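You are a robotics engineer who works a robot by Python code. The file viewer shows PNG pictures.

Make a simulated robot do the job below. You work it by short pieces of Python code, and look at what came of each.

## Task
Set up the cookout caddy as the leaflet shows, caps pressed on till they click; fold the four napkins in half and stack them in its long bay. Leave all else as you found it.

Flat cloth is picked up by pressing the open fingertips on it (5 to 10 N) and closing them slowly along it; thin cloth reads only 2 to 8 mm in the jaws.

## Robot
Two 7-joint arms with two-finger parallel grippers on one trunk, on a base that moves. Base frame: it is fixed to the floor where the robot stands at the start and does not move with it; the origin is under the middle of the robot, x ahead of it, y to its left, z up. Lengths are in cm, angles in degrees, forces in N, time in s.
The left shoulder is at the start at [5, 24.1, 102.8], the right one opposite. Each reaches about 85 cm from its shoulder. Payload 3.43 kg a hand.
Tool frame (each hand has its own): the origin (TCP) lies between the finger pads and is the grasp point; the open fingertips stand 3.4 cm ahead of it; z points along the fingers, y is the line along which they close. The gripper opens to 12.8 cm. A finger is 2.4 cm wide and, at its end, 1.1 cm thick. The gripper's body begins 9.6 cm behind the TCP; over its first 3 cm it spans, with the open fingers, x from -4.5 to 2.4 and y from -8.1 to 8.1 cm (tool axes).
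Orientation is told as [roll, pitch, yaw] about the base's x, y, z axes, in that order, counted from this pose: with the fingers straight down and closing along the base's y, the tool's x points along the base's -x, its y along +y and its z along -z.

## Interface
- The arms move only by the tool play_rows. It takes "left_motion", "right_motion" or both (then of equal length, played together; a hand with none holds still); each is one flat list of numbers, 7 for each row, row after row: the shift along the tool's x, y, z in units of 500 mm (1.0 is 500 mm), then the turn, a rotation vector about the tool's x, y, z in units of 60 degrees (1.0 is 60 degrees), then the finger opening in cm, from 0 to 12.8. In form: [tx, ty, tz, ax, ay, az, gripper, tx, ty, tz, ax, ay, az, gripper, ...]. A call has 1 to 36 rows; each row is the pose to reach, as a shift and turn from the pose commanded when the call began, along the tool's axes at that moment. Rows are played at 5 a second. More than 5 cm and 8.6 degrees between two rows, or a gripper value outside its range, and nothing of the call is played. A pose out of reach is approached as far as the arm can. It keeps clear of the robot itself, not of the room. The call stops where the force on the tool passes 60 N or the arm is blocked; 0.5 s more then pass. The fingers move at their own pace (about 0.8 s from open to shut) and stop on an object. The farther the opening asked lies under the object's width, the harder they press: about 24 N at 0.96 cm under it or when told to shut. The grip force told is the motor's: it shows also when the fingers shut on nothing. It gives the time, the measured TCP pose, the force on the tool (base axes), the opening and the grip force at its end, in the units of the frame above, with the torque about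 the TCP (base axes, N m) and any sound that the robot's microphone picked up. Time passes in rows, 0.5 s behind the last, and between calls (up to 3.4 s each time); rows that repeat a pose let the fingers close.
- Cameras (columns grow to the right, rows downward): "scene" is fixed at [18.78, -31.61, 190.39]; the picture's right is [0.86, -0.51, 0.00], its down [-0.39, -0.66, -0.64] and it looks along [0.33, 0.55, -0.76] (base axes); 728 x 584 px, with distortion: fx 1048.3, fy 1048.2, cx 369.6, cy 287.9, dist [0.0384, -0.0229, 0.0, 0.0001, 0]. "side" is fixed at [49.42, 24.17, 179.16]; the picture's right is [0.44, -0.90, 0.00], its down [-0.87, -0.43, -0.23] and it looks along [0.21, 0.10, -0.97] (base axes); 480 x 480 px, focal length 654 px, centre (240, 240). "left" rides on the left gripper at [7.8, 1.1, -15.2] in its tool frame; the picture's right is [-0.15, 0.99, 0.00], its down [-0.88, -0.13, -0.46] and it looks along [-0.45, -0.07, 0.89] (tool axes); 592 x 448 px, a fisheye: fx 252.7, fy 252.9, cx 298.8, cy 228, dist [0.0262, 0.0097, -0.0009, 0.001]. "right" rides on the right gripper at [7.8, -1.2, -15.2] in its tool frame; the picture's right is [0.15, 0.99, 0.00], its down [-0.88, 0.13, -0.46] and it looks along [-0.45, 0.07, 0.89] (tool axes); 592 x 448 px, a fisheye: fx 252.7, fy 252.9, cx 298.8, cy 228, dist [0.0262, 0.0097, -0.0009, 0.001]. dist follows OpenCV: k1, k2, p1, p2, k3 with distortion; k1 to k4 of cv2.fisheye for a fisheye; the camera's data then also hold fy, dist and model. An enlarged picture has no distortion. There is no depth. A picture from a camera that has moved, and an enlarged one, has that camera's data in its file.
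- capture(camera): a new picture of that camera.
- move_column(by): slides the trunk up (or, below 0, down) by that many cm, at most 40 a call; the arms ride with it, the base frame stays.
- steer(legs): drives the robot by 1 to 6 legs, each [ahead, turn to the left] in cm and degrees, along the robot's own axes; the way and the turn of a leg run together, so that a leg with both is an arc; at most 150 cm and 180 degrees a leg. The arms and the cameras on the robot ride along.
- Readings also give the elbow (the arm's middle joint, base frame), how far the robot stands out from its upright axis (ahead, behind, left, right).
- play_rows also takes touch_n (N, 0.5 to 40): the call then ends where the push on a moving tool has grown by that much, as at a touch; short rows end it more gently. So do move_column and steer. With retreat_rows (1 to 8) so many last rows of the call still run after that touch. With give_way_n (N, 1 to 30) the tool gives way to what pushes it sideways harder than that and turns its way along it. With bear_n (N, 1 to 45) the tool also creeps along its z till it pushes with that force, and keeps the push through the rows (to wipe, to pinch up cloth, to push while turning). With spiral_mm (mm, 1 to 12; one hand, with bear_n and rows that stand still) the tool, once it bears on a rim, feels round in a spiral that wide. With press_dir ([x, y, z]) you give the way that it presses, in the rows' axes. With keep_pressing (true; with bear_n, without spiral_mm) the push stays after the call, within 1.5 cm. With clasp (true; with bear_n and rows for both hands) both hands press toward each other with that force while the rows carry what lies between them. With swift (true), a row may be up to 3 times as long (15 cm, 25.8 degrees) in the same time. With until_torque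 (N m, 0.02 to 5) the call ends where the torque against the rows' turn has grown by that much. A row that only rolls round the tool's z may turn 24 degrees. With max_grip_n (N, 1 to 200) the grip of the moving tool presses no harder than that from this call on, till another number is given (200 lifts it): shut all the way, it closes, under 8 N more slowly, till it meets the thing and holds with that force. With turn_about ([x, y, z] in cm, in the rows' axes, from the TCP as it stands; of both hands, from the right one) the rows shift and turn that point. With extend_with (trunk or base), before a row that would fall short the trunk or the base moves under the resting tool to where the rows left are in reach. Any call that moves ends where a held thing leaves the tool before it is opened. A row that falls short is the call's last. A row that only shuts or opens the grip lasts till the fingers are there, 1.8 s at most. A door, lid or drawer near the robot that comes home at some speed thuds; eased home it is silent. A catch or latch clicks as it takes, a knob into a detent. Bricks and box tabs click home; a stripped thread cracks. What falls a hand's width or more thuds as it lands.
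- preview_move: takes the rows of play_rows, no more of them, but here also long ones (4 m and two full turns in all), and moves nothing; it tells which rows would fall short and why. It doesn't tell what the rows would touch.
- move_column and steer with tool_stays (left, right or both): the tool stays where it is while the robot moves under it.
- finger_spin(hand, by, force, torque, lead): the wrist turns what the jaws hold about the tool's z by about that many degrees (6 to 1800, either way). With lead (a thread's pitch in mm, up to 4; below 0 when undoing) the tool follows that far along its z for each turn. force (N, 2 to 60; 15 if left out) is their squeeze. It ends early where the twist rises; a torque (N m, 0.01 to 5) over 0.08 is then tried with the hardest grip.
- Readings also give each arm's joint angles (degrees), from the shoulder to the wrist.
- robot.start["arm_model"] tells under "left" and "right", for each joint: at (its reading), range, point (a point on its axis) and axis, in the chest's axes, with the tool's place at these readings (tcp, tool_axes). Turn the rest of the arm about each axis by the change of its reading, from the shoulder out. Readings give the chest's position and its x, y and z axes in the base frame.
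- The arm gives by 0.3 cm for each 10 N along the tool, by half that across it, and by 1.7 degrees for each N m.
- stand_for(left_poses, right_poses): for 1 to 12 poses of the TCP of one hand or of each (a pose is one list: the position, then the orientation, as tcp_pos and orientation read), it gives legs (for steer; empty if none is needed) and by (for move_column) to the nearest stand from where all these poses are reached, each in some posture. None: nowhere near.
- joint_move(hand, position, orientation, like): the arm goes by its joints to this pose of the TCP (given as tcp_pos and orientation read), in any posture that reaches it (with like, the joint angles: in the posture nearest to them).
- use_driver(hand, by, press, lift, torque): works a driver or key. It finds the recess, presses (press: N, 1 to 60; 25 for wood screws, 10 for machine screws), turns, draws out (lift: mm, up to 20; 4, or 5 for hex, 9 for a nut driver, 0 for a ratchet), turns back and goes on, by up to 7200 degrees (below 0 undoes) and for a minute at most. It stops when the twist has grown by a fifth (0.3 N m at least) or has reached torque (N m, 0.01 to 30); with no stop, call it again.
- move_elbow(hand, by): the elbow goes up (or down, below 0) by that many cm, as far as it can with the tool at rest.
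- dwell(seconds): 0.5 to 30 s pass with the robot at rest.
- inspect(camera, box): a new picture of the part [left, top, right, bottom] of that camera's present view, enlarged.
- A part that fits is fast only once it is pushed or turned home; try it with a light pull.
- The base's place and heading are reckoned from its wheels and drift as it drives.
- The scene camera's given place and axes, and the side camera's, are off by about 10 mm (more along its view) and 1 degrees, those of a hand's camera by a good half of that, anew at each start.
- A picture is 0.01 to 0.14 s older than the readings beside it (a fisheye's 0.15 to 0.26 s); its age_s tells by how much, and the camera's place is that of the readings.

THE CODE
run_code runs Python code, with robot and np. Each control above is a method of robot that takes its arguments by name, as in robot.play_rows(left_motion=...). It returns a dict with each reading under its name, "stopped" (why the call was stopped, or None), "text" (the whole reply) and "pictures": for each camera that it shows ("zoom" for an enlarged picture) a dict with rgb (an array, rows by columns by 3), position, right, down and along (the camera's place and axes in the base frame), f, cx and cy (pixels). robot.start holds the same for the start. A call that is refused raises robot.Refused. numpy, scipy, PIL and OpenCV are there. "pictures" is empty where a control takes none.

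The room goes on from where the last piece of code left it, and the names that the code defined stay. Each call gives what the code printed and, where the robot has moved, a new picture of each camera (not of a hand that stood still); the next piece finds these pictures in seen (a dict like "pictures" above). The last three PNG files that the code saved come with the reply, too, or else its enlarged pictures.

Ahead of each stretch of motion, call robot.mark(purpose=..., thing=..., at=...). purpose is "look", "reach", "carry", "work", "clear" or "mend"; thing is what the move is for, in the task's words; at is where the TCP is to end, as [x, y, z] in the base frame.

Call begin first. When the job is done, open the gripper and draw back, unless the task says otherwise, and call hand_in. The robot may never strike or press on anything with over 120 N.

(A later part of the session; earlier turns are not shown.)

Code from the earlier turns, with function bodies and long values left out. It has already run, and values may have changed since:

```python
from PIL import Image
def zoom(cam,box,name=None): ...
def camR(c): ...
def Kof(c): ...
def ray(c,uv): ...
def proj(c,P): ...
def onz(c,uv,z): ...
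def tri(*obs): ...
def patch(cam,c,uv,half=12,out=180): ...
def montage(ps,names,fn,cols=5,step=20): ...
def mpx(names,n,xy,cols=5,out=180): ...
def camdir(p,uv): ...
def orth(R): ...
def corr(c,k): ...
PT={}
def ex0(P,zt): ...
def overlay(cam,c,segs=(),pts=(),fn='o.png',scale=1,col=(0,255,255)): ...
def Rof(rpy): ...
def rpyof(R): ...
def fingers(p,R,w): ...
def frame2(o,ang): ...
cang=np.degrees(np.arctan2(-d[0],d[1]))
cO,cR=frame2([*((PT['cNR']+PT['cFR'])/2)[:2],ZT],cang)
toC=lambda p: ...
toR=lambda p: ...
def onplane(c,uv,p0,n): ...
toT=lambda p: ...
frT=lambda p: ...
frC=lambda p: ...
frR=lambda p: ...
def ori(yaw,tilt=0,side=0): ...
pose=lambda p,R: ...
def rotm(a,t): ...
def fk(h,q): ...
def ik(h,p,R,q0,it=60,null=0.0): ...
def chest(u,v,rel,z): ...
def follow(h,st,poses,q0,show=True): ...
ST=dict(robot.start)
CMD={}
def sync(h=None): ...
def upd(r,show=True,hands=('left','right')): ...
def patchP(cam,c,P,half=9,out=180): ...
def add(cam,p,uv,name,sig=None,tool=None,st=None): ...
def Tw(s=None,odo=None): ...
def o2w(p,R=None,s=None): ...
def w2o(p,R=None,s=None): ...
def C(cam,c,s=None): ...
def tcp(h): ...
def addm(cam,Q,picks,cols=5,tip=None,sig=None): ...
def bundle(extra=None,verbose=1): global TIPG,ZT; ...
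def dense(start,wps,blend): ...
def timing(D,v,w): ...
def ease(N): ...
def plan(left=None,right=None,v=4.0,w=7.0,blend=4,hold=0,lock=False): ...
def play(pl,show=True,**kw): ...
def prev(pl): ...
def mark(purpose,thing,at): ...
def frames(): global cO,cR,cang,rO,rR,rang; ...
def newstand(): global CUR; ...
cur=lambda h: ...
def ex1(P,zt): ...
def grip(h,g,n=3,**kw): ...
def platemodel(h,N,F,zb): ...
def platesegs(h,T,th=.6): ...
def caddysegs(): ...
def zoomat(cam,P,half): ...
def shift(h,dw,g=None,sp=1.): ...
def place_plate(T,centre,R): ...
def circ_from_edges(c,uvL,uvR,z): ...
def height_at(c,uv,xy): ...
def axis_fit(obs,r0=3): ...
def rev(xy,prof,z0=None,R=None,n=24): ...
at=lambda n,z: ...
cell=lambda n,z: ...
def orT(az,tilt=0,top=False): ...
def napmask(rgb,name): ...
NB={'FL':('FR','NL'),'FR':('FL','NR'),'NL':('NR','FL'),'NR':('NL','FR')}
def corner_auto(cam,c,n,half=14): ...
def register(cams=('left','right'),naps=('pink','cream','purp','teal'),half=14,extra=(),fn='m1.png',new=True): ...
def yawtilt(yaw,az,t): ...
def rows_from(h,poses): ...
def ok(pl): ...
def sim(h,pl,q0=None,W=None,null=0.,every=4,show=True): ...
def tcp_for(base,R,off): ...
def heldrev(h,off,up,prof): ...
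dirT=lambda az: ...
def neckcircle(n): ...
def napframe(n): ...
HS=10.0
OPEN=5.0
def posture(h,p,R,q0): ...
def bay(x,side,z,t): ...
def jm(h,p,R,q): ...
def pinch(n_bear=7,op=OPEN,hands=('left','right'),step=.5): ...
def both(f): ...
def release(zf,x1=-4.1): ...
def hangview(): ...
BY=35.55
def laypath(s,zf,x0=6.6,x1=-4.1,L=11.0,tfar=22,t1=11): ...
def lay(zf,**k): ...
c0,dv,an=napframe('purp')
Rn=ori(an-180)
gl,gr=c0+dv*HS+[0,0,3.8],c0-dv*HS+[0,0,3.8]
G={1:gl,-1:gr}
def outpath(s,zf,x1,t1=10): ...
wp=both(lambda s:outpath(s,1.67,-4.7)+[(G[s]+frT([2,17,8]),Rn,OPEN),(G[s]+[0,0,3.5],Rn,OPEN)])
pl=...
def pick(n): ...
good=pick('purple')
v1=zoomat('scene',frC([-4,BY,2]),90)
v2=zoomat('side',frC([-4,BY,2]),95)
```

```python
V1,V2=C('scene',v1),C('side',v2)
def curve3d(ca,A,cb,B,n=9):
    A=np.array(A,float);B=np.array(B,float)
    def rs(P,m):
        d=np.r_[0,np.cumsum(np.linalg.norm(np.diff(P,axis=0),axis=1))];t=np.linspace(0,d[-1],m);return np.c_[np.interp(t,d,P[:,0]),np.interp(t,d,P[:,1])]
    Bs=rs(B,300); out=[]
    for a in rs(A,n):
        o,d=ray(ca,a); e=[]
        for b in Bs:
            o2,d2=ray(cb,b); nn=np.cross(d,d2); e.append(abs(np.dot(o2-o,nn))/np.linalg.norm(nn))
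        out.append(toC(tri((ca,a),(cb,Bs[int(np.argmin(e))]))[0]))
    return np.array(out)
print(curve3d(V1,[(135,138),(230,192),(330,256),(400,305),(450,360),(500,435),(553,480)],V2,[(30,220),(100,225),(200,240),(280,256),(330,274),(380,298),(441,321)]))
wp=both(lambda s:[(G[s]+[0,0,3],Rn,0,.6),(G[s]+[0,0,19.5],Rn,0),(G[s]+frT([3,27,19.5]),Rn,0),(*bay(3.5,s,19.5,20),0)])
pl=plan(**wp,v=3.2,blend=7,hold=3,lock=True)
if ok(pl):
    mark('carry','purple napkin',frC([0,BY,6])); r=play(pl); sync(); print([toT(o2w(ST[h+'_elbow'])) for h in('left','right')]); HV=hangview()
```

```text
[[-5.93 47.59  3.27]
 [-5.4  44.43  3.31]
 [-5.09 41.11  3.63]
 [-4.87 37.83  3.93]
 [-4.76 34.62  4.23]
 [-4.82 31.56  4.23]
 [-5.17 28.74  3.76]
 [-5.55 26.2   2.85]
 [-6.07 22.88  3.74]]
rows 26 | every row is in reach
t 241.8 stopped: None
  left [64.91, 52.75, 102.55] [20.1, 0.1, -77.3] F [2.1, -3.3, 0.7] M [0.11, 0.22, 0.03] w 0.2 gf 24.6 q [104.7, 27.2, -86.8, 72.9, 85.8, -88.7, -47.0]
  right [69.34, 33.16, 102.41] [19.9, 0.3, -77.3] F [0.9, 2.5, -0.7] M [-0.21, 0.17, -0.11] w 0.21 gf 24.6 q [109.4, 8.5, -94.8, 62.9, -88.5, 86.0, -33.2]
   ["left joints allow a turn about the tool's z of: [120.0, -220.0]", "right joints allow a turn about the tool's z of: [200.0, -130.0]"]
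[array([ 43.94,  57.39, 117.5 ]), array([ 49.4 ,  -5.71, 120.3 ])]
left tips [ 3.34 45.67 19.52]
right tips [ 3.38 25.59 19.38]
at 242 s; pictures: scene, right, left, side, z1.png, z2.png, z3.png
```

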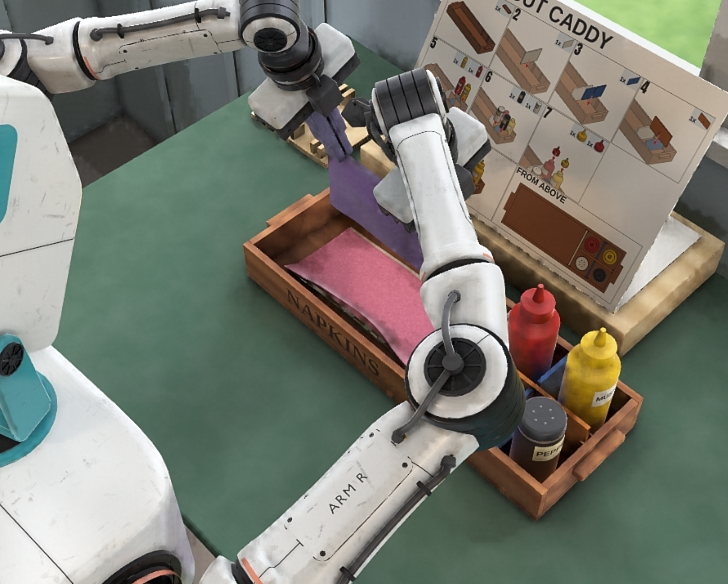

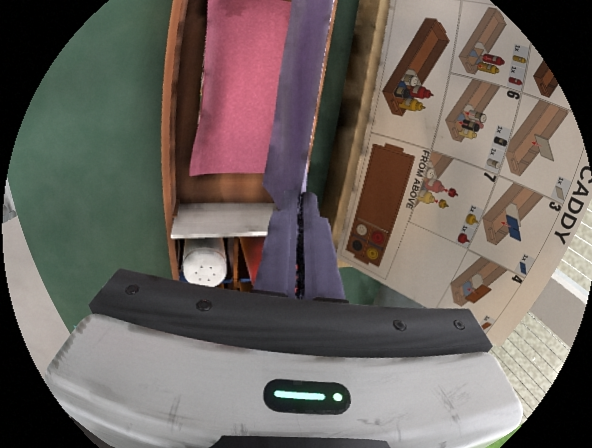

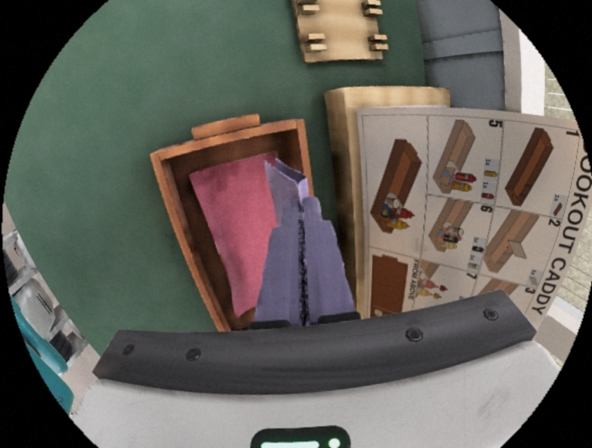

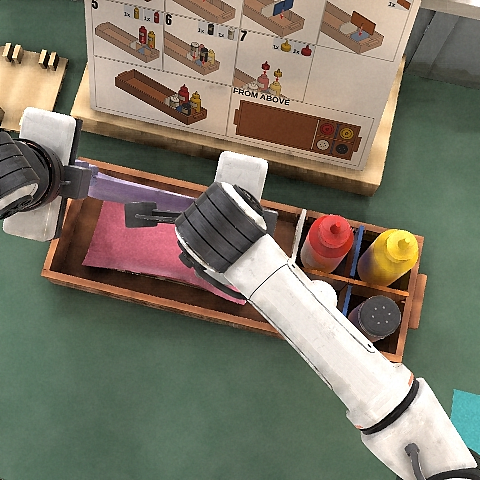

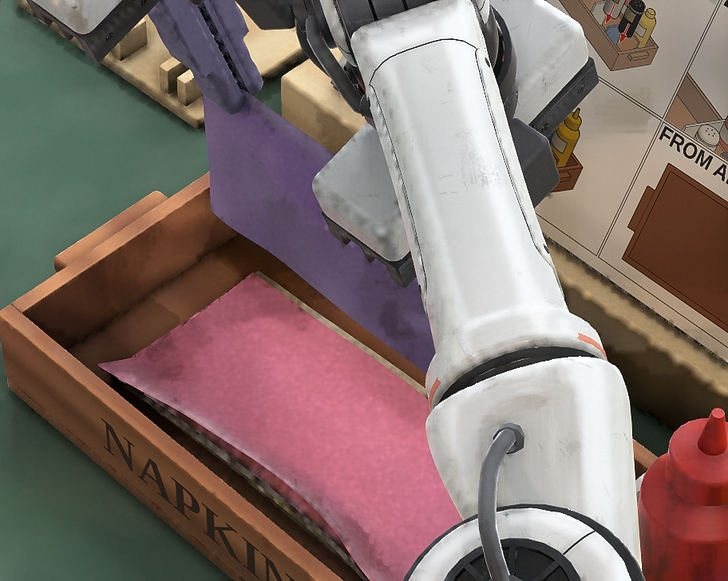

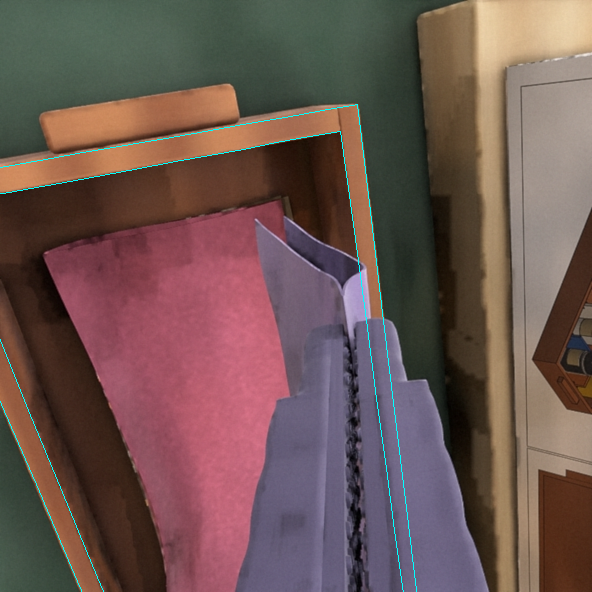

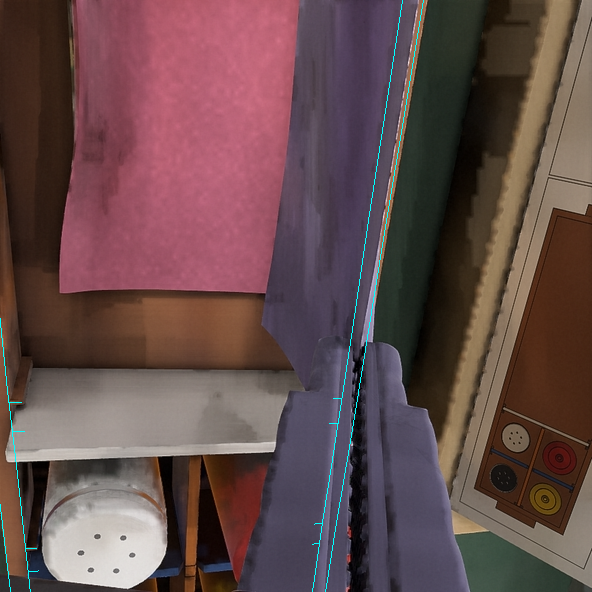

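```python
a,b=C('scene',HV['scene']),C('left',HV['left'])
pl_,e=tri((a,(213,213)),(b,(255,219))); print('near layer, left corner',toC(pl_),e)
BY=35.35
def laypath(s,zf,x0=6.5,x1=-3.9,L=11.0,tfar=22,t1=28,z1=4.6):
    return [(*bay(x0,s,zf+L+4.0,tfar),0),(*bay(x0,s,zf+L+.4,tfar),0,.8),(*bay(x0-1.3,s,zf+L-.5,tfar),0,.5),(*bay(x0-3.2,s,zf+L-2.0,tfar+1),0,.5),(*bay(0,s,zf+L*.55,(tfar+t1)/2),0,.5),(*bay(x1+1.5,s,z1+1.1,t1-1),0,.5),(*bay(x1,s,z1,t1),0,.4)]
lay(2.05,L=float(19.5-toC(pl_)[2]))
```

```text
near layer, left corner [ 3.43 48.19  8.21] [0.12, 0.12]
rows 24 | every row is in reach
t 247.8 stopped: None
  left [57.4, 50.75, 87.45] [28.2, -0.3, -77.5] F [1.7, -1.4, 0.8] M [-0.07, 0.31, -0.01] w 0.2 gf 24.2 q [92.0, 42.4, -95.8, 109.0, 63.9, -73.5, -21.3]
  right [61.87, 31.21, 87.44] [27.9, -0.2, -77.0] F [-0.5, 0.3, 0.7] M [0.03, 0.06, 0.17] w 0.21 gf 23.9 q [102.3, 17.0, -107.5, 98.9, -109.2, 72.6, -0.7]
   ["left joints allow a turn about the tool's z of: [160.0, -270.0]", "right joints allow a turn about the tool's z of: [210.0, -170.0]"]
left tips [-3.99 45.33  4.62]
right tips [-3.9 25.3  4.6]
at 249 s; pictures: scene, right, left, side, z2.png, z3.png, z1.png
```

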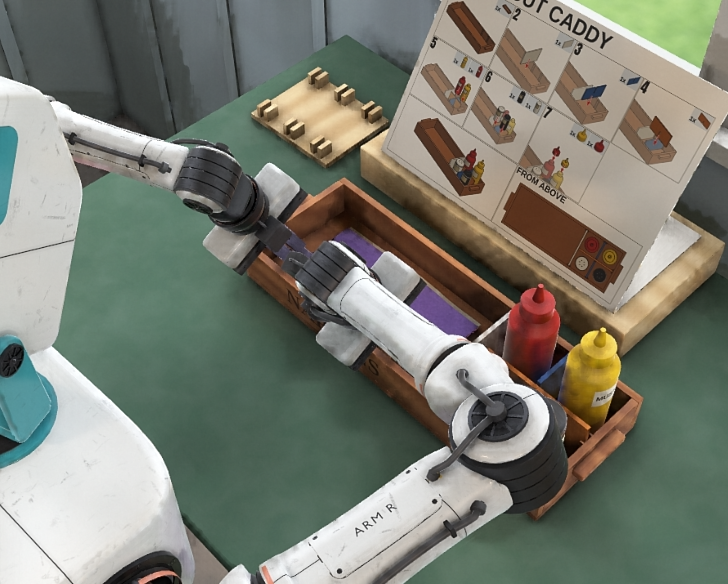

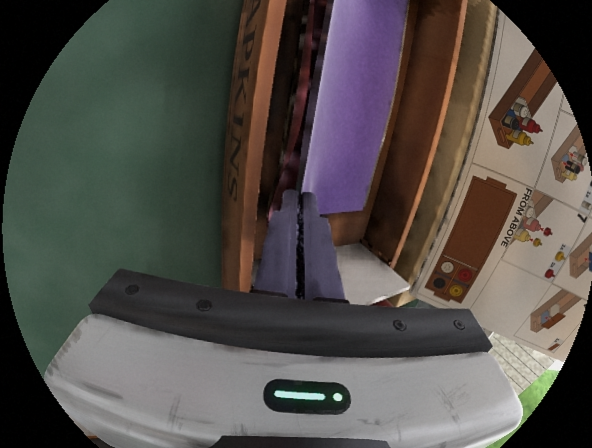

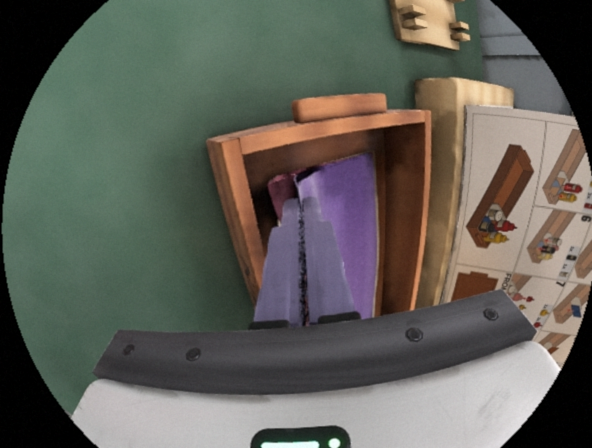

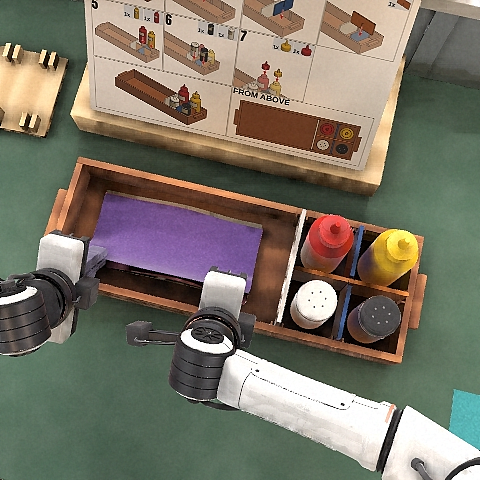

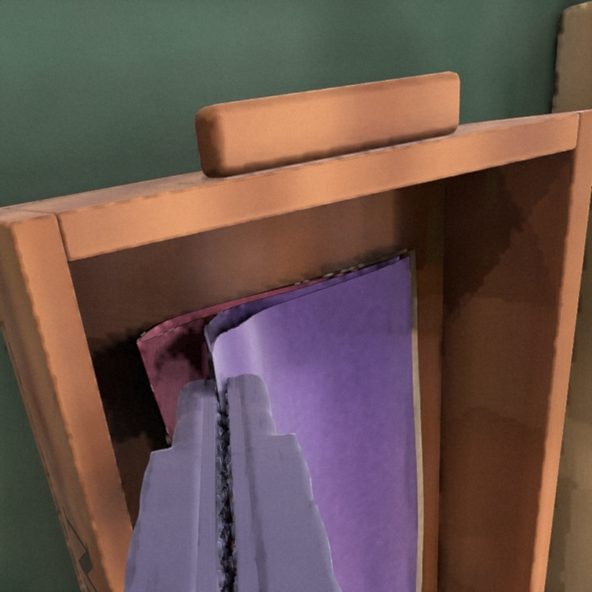

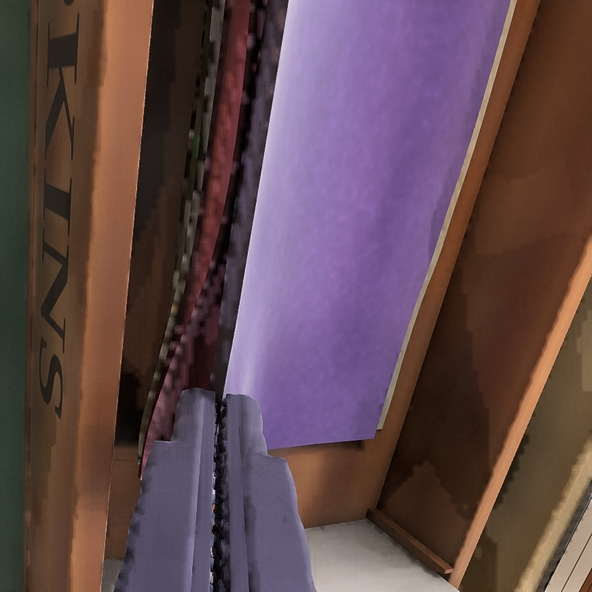

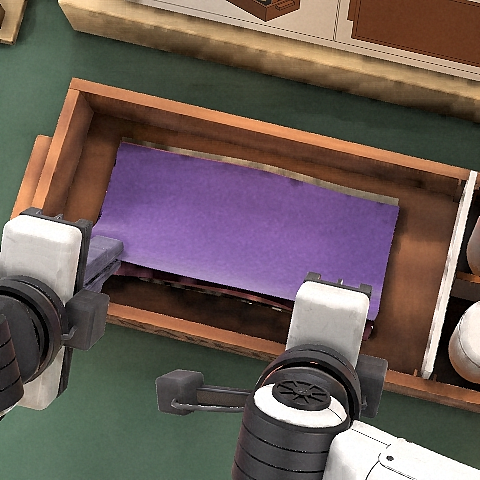

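```python
def letgo(name,x1,z1,t1,xe=-17):
    mark('clear',name+' napkin',frC([xe,BY,16])); grip(['left','right'],1.4,n=4,show=False)
    k=np.tan(np.radians(t1))
    pl=plan(**both(lambda s:[(*bay(x1-1.5*k,s,z1+1.8,t1),1.4,.35),(*bay(x1-4*k,s,z1+5.5,t1-4),1.6,.7),(*bay(xe,s,13,3),4.0)]),v=3,blend=2,lock=True)
    if ok(pl): play(pl)
letgo('purple',-3.9,4.6,28)
v1=zoomat('scene',frC([-2,BY,2]),100); v2=zoomat('side',frC([-2,BY,2]),110)
c0,dv,an=napframe('teal'); Rn=ori(an-180); gl,gr=c0+dv*HS+[0,0,3.8],c0-dv*HS+[0,0,3.8]; G={1:gl,-1:gr}
mark('reach','teal napkin',c0+[0,0,3.8])
r=upd(robot.steer(legs=[[-5,0],[0,-40],[6,0]])); sync(); print(r['robot x, y, heading'],r['chest position'],toT(o2w(r['chest position'])))
register(half=24,naps=('teal',),fn=None)
v1=zoomat('scene',frC([-2,BY,2]),100); v2=zoomat('side',frC([-2,BY,2]),110)
Image.fromarray(v1['rgb']).save('z1.png');Image.fromarray(v2['rgb']).save('z2.png')
overlay('left',cur('left'),caddysegs(),pts=[PT['teal'+k] for k in NB],fn='o1.png',scale=1.5);
```

```text
rows 10 | every row is in reach
t 252.9 stopped: None
  left [46.03, 48.31, 96.23] [3.0, -0.2, -77.2] F [2.8, -0.9, -0.7] M [0.07, 0.38, 0.03] w 3.81 gf 0.1 q [102.3, 43.1, -86.8, 110.1, 99.9, -96.4, -24.6]
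  right [50.5, 28.58, 96.27] [2.7, -0.1, -77.1] F [0.5, 0.8, -0.1] M [-0.05, 0.12, -0.07] w 4.07 gf 0.0 q [108.1, 19.3, -93.2, 99.9, -75.3, 89.7, -7.5]
   ["left joints allow a turn about the tool's z of: [140.0, -200.0]", "right joints allow a turn about the tool's z of: [210.0, -160.0]"]
t 256.5 stopped: None
  left [55.74, 14.97, 96.14] [3.0, -0.1, -116.7] F [-0.2, -2.9, 1.0] M [0.25, 0.04, 0.11] w 3.81 gf 0.1 q [102.2, 43.0, -86.7, 110.2, 99.8, -96.3, -24.5]
  right [46.66, -2.99, 96.24] [2.8, 0.0, -116.6] F [-0.7, 0.8, -0.8] M [-0.31, -0.28, 0.13] w 4.07 gf 0.1 q [108.1, 19.3, -93.1, 100.0, -75.5, 89.6, -7.3]
[9.6, 17.09, -24.4] [10.08, 17.04, 110.06] [ 13.43  15.23 110.06]
odo [-0.18  0.37] -0.06 [('ltealFL', 1.5), ('ltealFR', 17.3), ('ltealNL', 14.3), ('rtealFL', 1.1), ('rtealFR', 0.5)]
at 257 s; pictures: scene, right, left, side, z1.png, z2.png, o1.png
```

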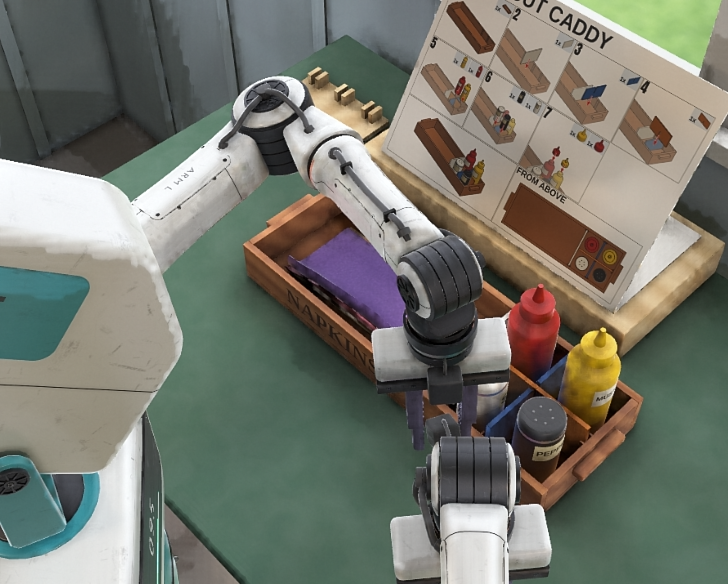

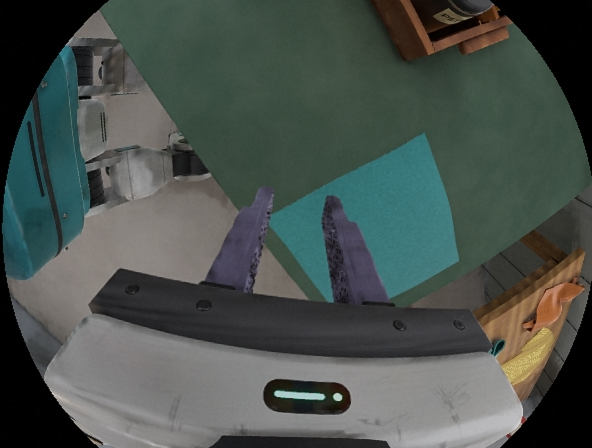

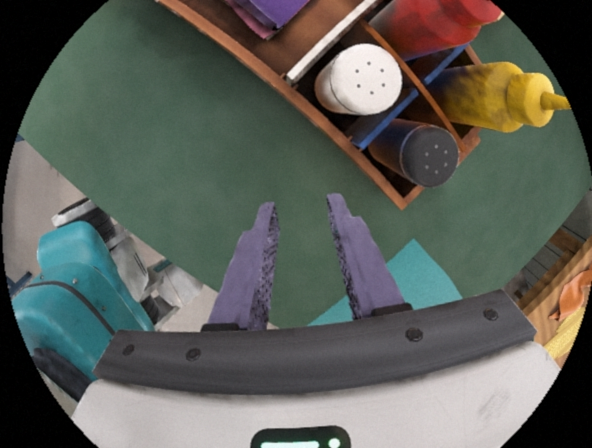

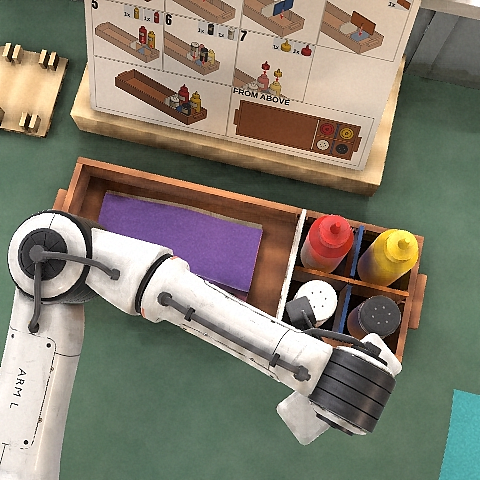

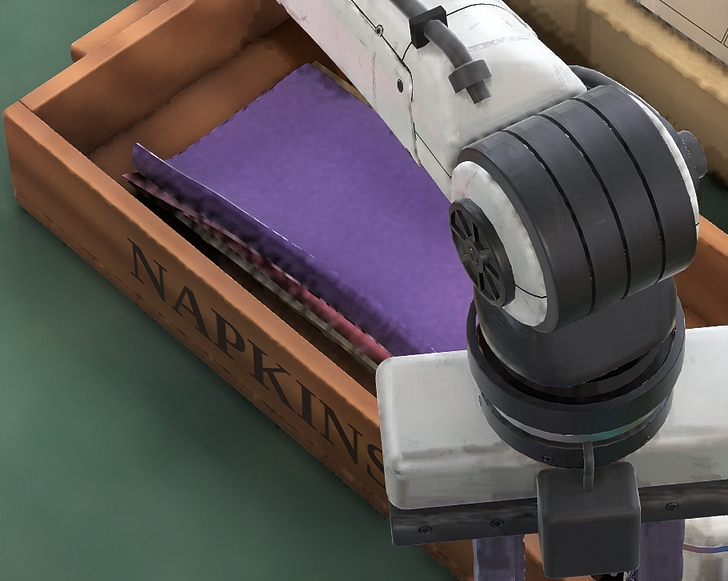

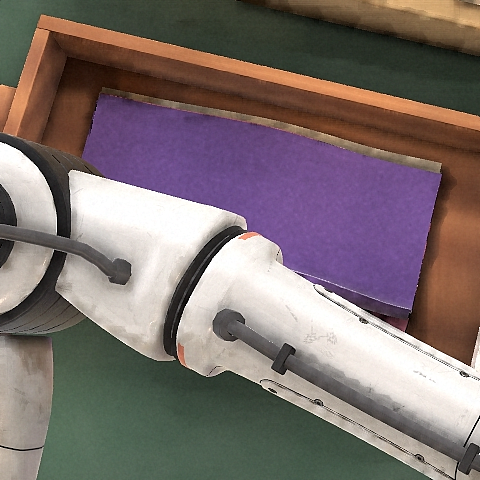

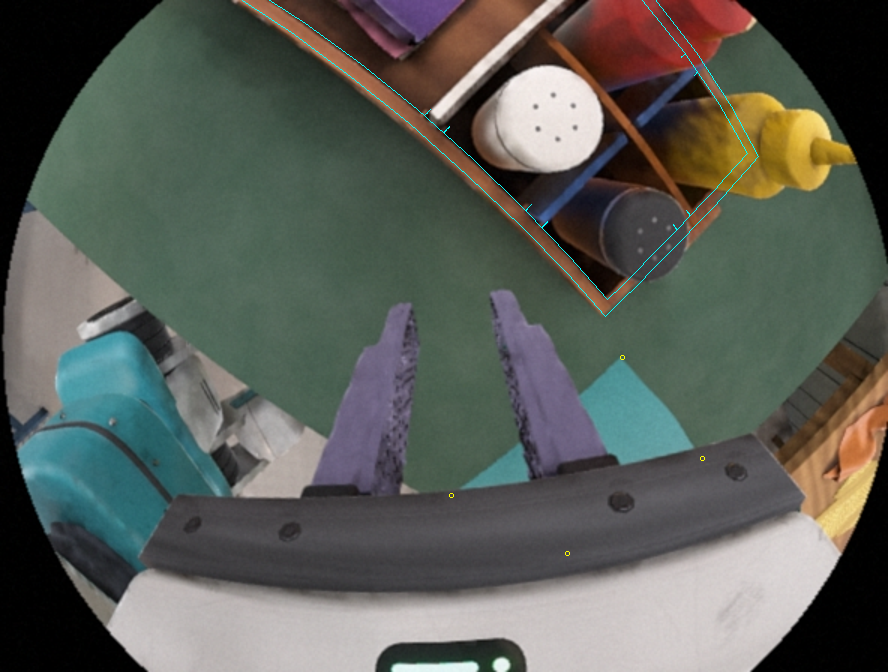

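```python
w1=zoomat('scene',frC([-4,43,3]),48); w2=zoomat('left',frC([-3.5,24,3.5]),45); w3=zoomat('side',frC([-3,25,3]),40)
for w,fn in((w1,'z1.png'),(w2,'z2.png'),(w3,'z3.png')): Image.fromarray(w['rgb']).save(fn)
```

```text
at 257 s; pictures: z1.png, z2.png, z3.png
```

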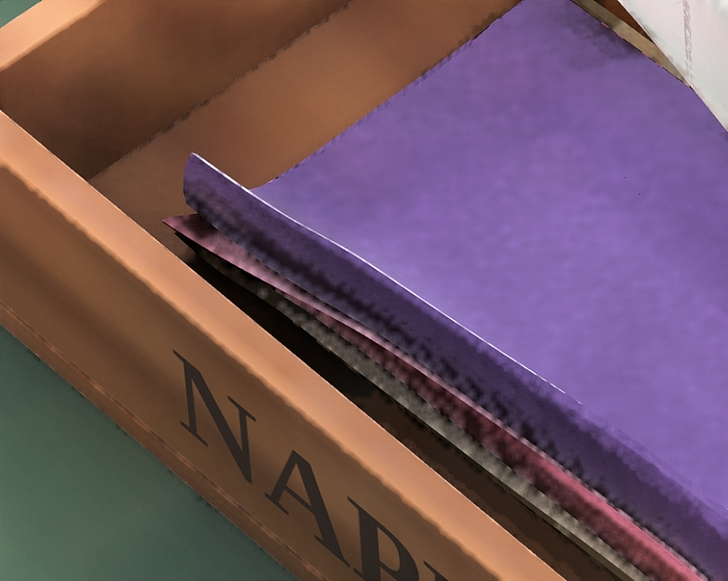

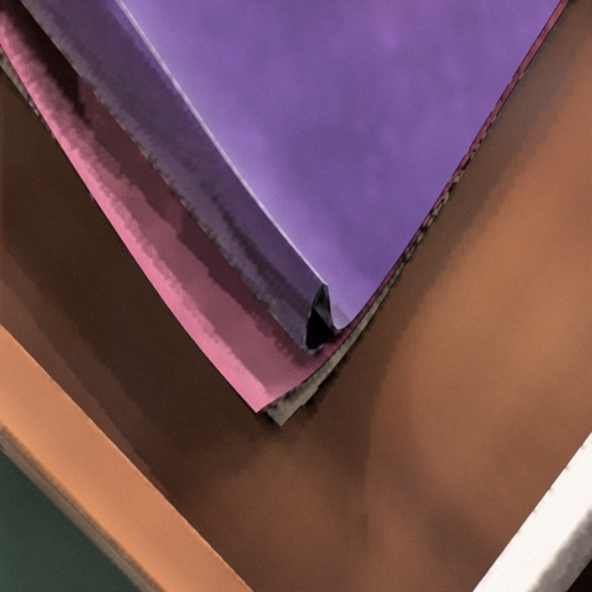

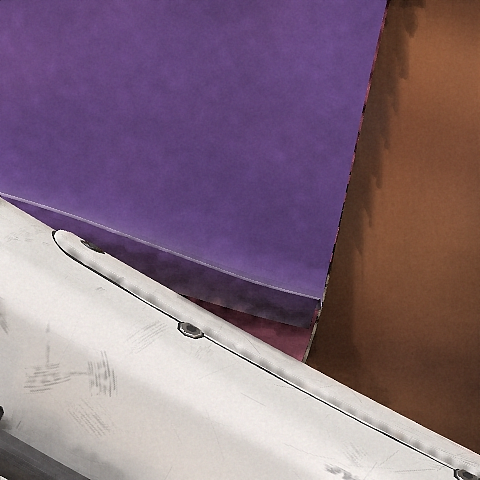

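```python
W1,W2,W3=C('scene',w1),C('left',w2),C('side',w3)
for n,a,b in(('crease R',(325,283),(322,299)),('bulge R',(308,349),(310,328))): p,e=tri((W2,a),(W3,b)); print(n,toC(p),e)
pr=tri((W2,(325,283)),(W3,(322,299)))[0]
for n,uv in(('crease',(325,283)),('bulge',(303,335)),('bulge foot',(310,350)),('top foot',(338,330)),('top flat',(400,255)),('pink tip',(257,413)),('cream tip',(282,425))): print(n,toC(onplane(W2,uv,pr,cR[:,1])))
yl=frC([0,47.7,0])
for n,uv in(('crease L',(192,152)),('bulge L',(183,195)),('top foot L',(255,187)),('pink tip L',(161,221))): print(n,toC(onplane(W1,uv,yl,cR[:,1])))
def pat(x,z,y=35.3,t=0,yaw=0):
    R=ori(cang+yaw,t); return frC([x,y,z])-R[:,2]*3.4,R
wp=[(frT([56,18,ZT+18]),ori(12-70),7),(*pat(-3,10),12.8),(*pat(-1.5,5.2),12.8,.6)]
pl=plan(left=wp+[(*pat(-6,3.5),12.8)],blend=4); ok(pl); sim('left',pl,null=.02,every=4);
```

```text
crease R [-4.41 22.76  5.29] [0.11, 0.11]
bulge R [-4.86 22.9   3.54] [0.07, 0.07]
crease [-4.53 22.76  5.41]
bulge [-5.12 22.76  4.86]
bulge foot [-5.02 22.76  4.05]
top foot [-4.34 22.76  3.29]
top flat [-2.75 22.76  2.64]
pink tip [-6.32 22.76  4.62]
cream tip [-5.89 22.76  2.92]
crease L [-4.91 47.7   4.55]
bulge L [-5.28 47.7   3.38]
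top foot L [-3.22 47.7   2.03]
pink tip L [-5.96 47.7   3.04]
rows 24 | every row is in reach
3 [106  51 -88 118 103 -97  -5] err 0.0 elbow [ 61.42  38.09 115.76] wrist [ 56.29   8.82 120.3 ]
7 [ 110   64  -90  126  108 -100   18] err 0.0 elbow [ 59.24  44.59 115.41] wrist [ 56.13  15.24 121.07]
11 [ 111   75  -92  126  106 -102   35] err 0.0 elbow [ 56.58  49.57 113.68] wrist [ 59.06  20.38 120.38]
15 [ 109   81  -94  119  100 -102   48] err 0.0 elbow [ 54.67  52.16 112.13] wrist [ 64.27  24.42 118.6 ]
19 [106  84 -95 110  95 -99  63] err 0.0 elbow [ 53.66  53.3  111.24] wrist [ 69.2   28.07 116.31]
23 [ 99  89 -98 118  90 -90  66] err 0.0 elbow [ 52.1   54.8  110.18] wrist [ 66.42  28.37 110.33]
at 257 s; pictures: scene, side
```

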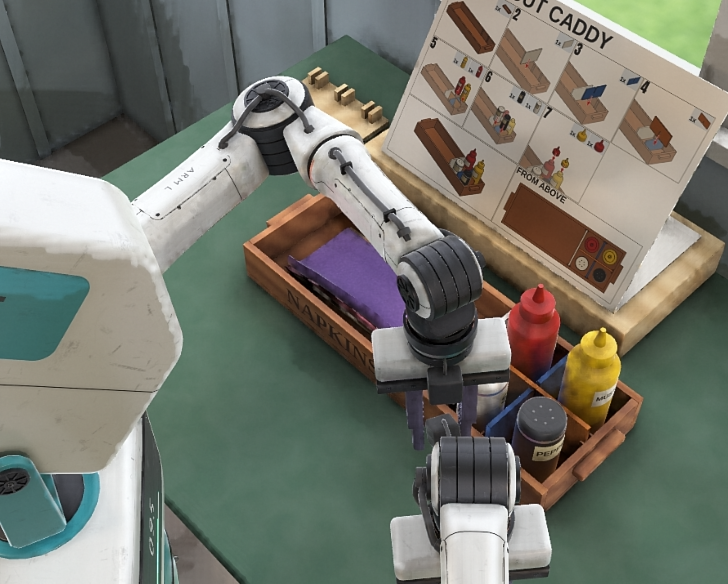

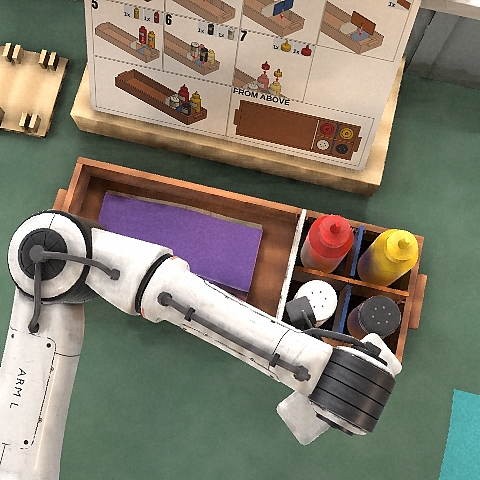

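```python
mark('mend','purple napkin',pat(-5.6,2.5)[0])
pl=plan(left=[(frT([56,18,ZT+17.5]),ori(12-70),7),(*pat(-2.5,10),12.8),(*pat(-1.4,4.4),12.8,.6)],blend=4,w=8.2,hold=3)
if ok(pl):
    play(pl); p,R=tcp('left'); print(toC(p+R[:,2]*3.4))
    register(cams=('right',),half=14,naps=('teal',),fn=None,new=False); p,R=tcp('left'); print(toC(p+R[:,2]*3.4))
    overlay('left',cur('left'),caddysegs(),fn='o1.png',scale=1.5)
    overlay('scene',zoomat('scene',frC([-2,BY,4]),100),fingers(p,R,12.8),fn='o2.png')
```

```text
rows 24 | every row is in reach
t 261.4 stopped: None
  left [63.72, 42.28, 87.64] [-0.1, 0.2, 12.6] F [0.4, -2.5, 1.7] M [0.29, -0.01, 0.12] w 12.78 gf 0.1 q [95.1, 84.2, -93.4, 106.7, 91.2, -91.5, 59.4]
   ["left joints allow a turn about the tool's z of: [230.0, -110.0]"]
[-1.39 35.32  4.41]
odo [-0.2   0.48] -0.12 [('rtealFL', 0.1), ('rtealFR', 0.2)]
[-1.38 35.38  4.41]
at 261 s; pictures: scene, left, side, o1.png, o2.png
```

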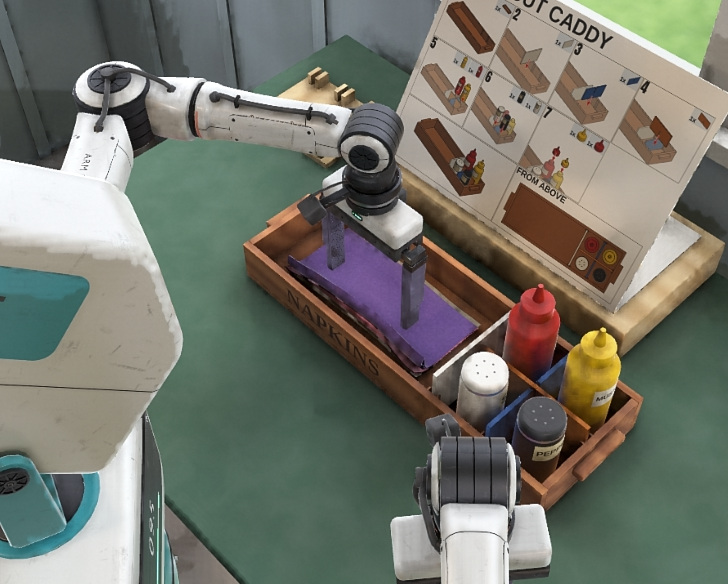

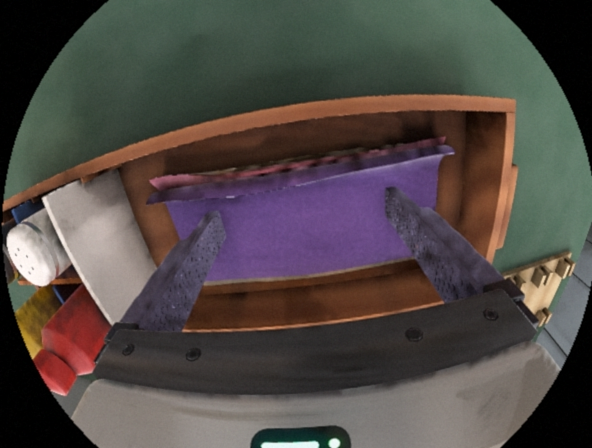

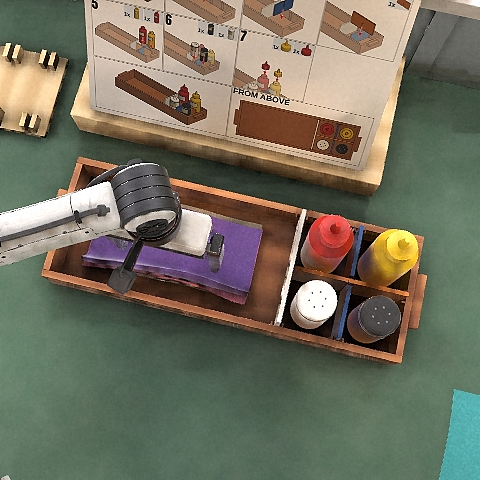

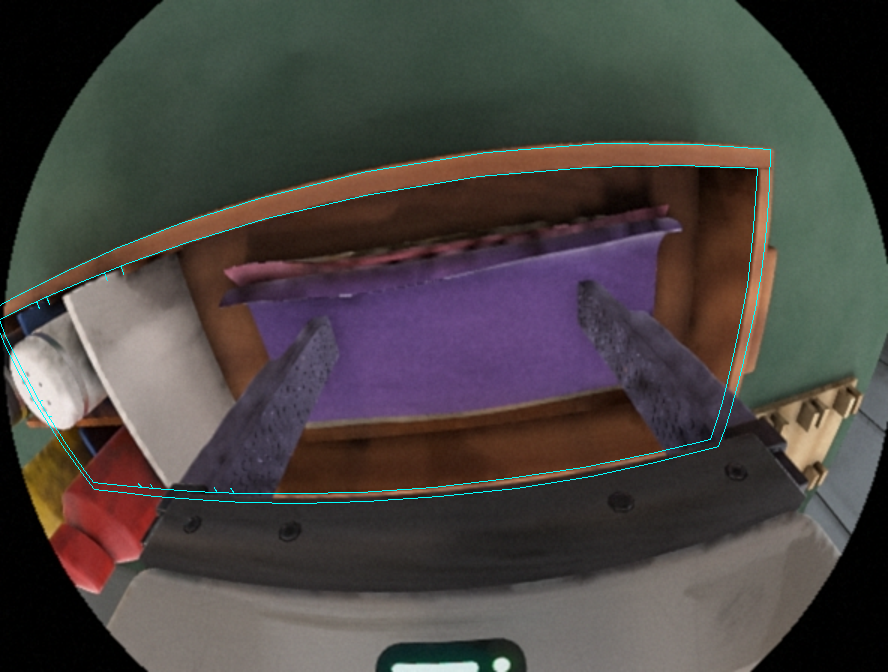

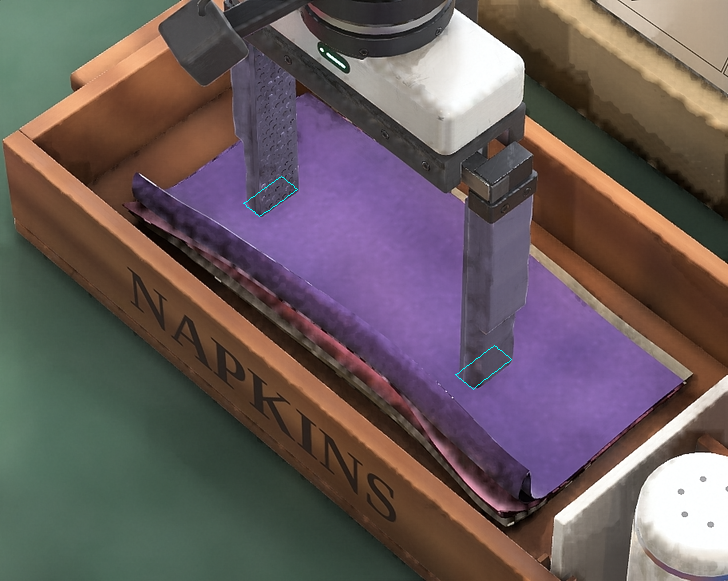

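```python
pl=plan(left=[(*pat(-2.0,3.75),12.8),(*pat(-4.6,3.75),12.8),(*pat(-5.5,3.35),12.8),(*pat(-5.6,2.2),12.8,.6)],v=.7,blend=.6,hold=2)
r=play(pl,touch_n=6); p,R=tcp('left'); print(toC(p+R[:,2]*3.4))
Image.fromarray(zoomat('scene',frC([-2,BY,4]),100)['rgb']).save('z1.png')
```

```text
t 264.7 stopped: None
  left [59.62, 41.27, 85.42] [-0.1, 0.2, 12.6] F [-0.6, -0.9, 0.8] M [0.01, -0.17, -0.03] w 12.78 gf 0.0 q [92.2, 88.2, -94.3, 116.7, 89.3, -88.1, 65.3]
   ["left joints allow a turn about the tool's z of: [230.0, -100.0]"]
[-5.6  35.3   2.19]
at 265 s; pictures: scene, left, side, z1.png
```

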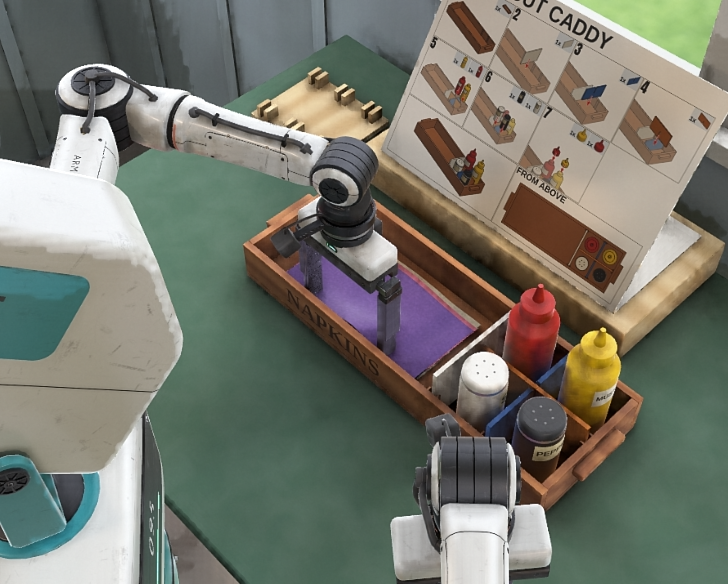

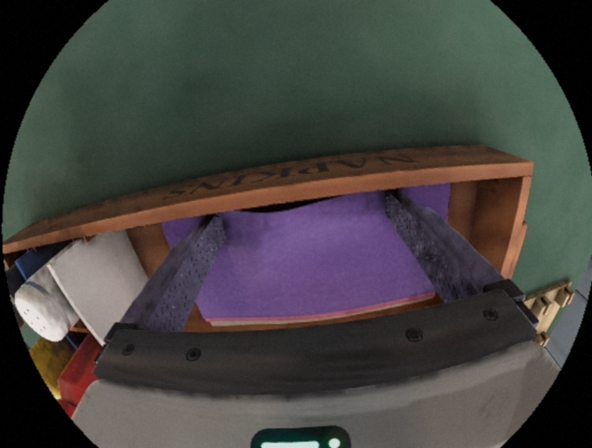

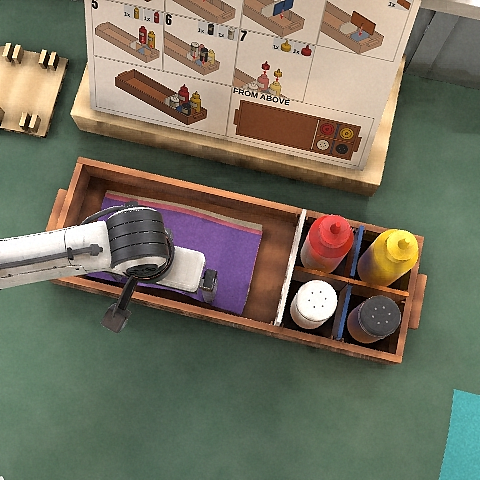

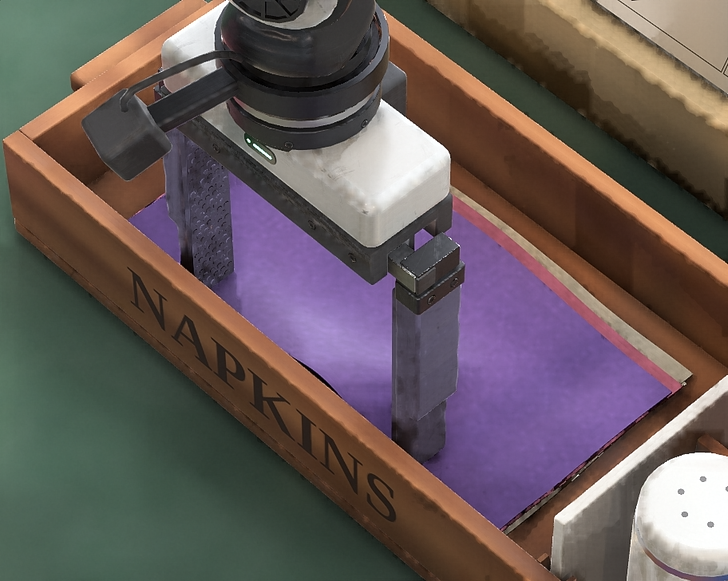

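```python
wl_=[(*pat(-5.6,5),12.8,.4),(*pat(-5.6,11.5),12.0),(frT([54,14,ZT+17]),ori(12-50),7),(gl+frT([1,8,10]),Rn,OPEN),(gl+[0,0,3.5],Rn,OPEN)]
wr_=[(gr+frT([0,6,9]),Rn,OPEN),(gr+[0,0,3.5],Rn,OPEN)]
pl=plan(left=wl_,right=wr_,blend=3,hold=3,w=8.2)
if ok(pl):
    mark('reach','teal napkin',c0+[0,0,3.8]); play(pl)
    print([toT(o2w(ST[h+'_elbow'])) for h in('left','right')]); register(half=14,naps=('teal',),fn='m1.png',new=False); print([toT(tcp(h)[0]) for h in('left','right')],toT(gl),toT(gr))
    v1=zoomat('scene',frC([-2,BY,2]),100); v2=zoomat('side',frC([-2,BY,2]),110)
    Image.fromarray(v1['rgb']).save('z1.png');Image.fromarray(v2['rgb']).save('z2.png')
```

```text
rows 24 | every row is in reach
t 269.6 stopped: None
  left [53.15, -8.68, 87.13] [0.1, 0.1, -77.8] F [0.2, -1.2, -0.5] M [0.09, 0.18, 0.04] w 5.11 gf 0.0 q [92.7, -2.5, -93.1, 63.7, 93.8, -88.4, 12.5]
  right [57.34, -28.13, 87.17] [-0.2, -0.1, -78.1] F [0.5, 0.7, 1.4] M [-0.08, 0.09, 0.0] w 4.98 gf 0.1 q [93.3, 22.7, -96.2, 51.3, -84.7, 88.2, -97.7]
   ["left joints allow a turn about the tool's z of: [180.0, -160.0]", "right joints allow a turn about the tool's z of: [270.0, -70.0]"]
[array([ 54.5,  10.6, 111.5]), array([ 20.62, -32.86, 111.6 ])]
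odo [-0.05  0.63] -0.38 [('ltealFL', 0.4), ('ltealNL', 1.2), ('rtealFR', 2.3), ('rtealNR', 1.0)]
[array([ 50.03, -19.16,  87.13]), array([ 49.95, -39.06,  87.17])] [ 50.   -19.06  83.63] [ 50.02 -39.06  83.63]
at 270 s; pictures: scene, right, left, side, m1.png, z1.png, z2.png
```

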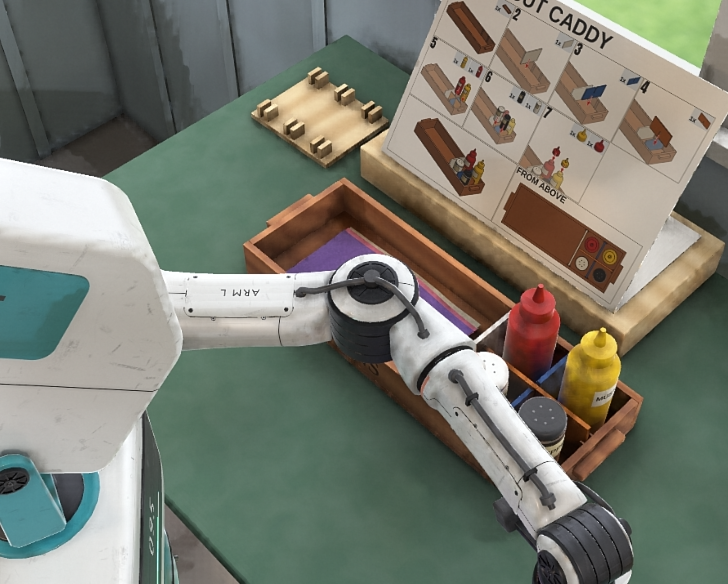

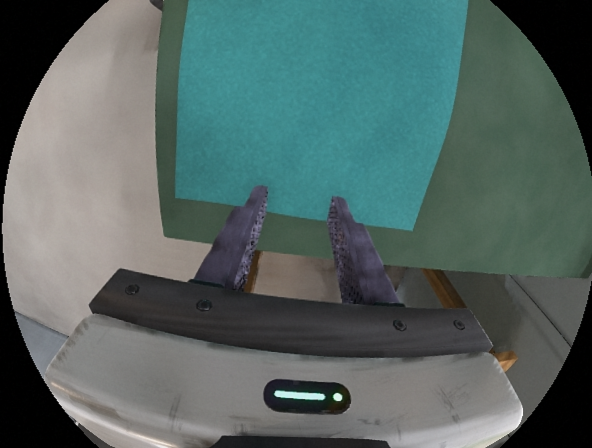

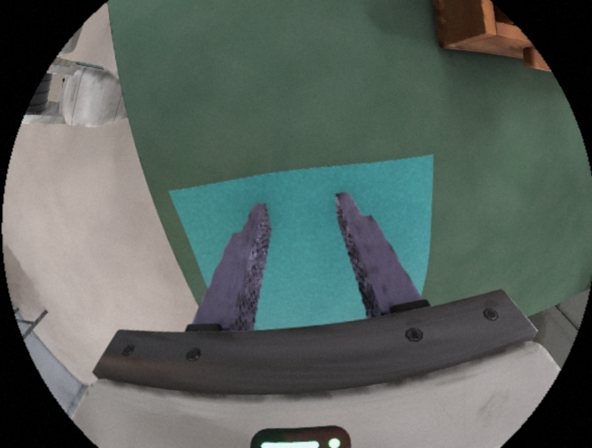

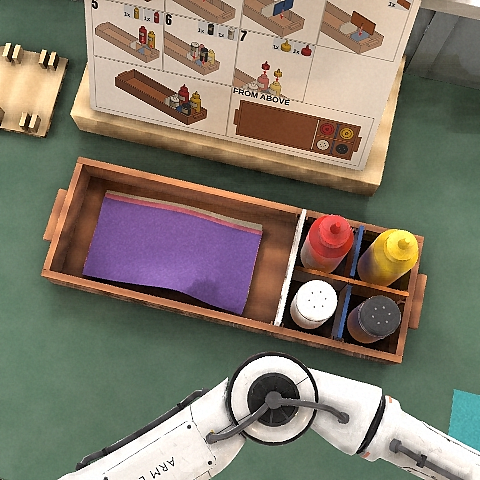

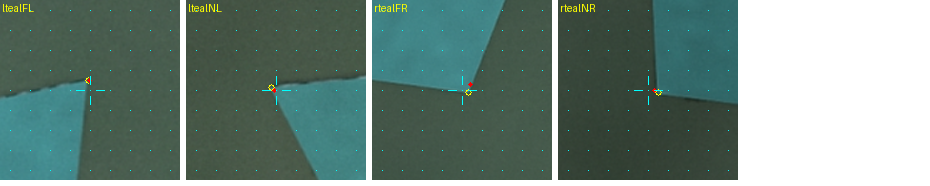

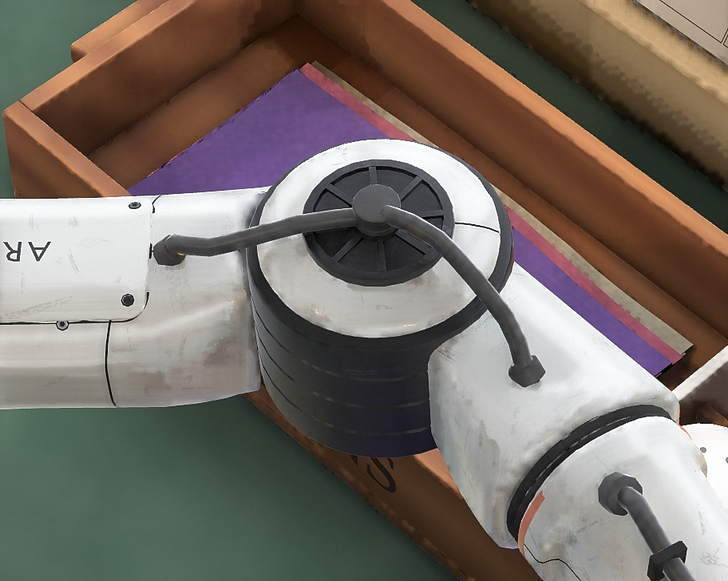

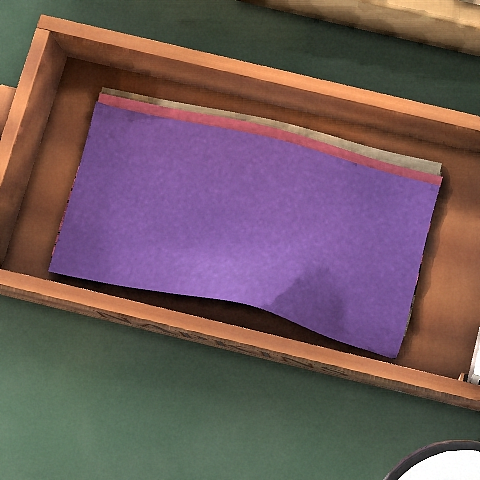

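```python
v2a=v2
good=pick('teal'); print(good)
```

```text
t 279.7 stopped: None
  left [53.11, -8.63, 83.56] [0.2, -0.1, -77.7] F [1.8, -2.5, 5.5] M [0.41, 0.42, 0.13] w 0.22 gf 10.4 q [88.7, -2.5, -94.3, 63.6, 90.6, -85.6, 12.7]
  right [57.4, -28.11, 83.54] [0.0, -0.1, -77.8] F [-1.4, 1.1, 8.7] M [-0.33, 0.04, -0.05] w 0.21 gf 24.1 q [89.6, 22.2, -96.6, 50.4, -86.0, 84.6, -98.4]
   ["left joints allow a turn about the tool's z of: [180.0, -160.0]", "right joints allow a turn about the tool's z of: [270.0, -70.0]"]
True
at 280 s; pictures: scene, right, left, side
```

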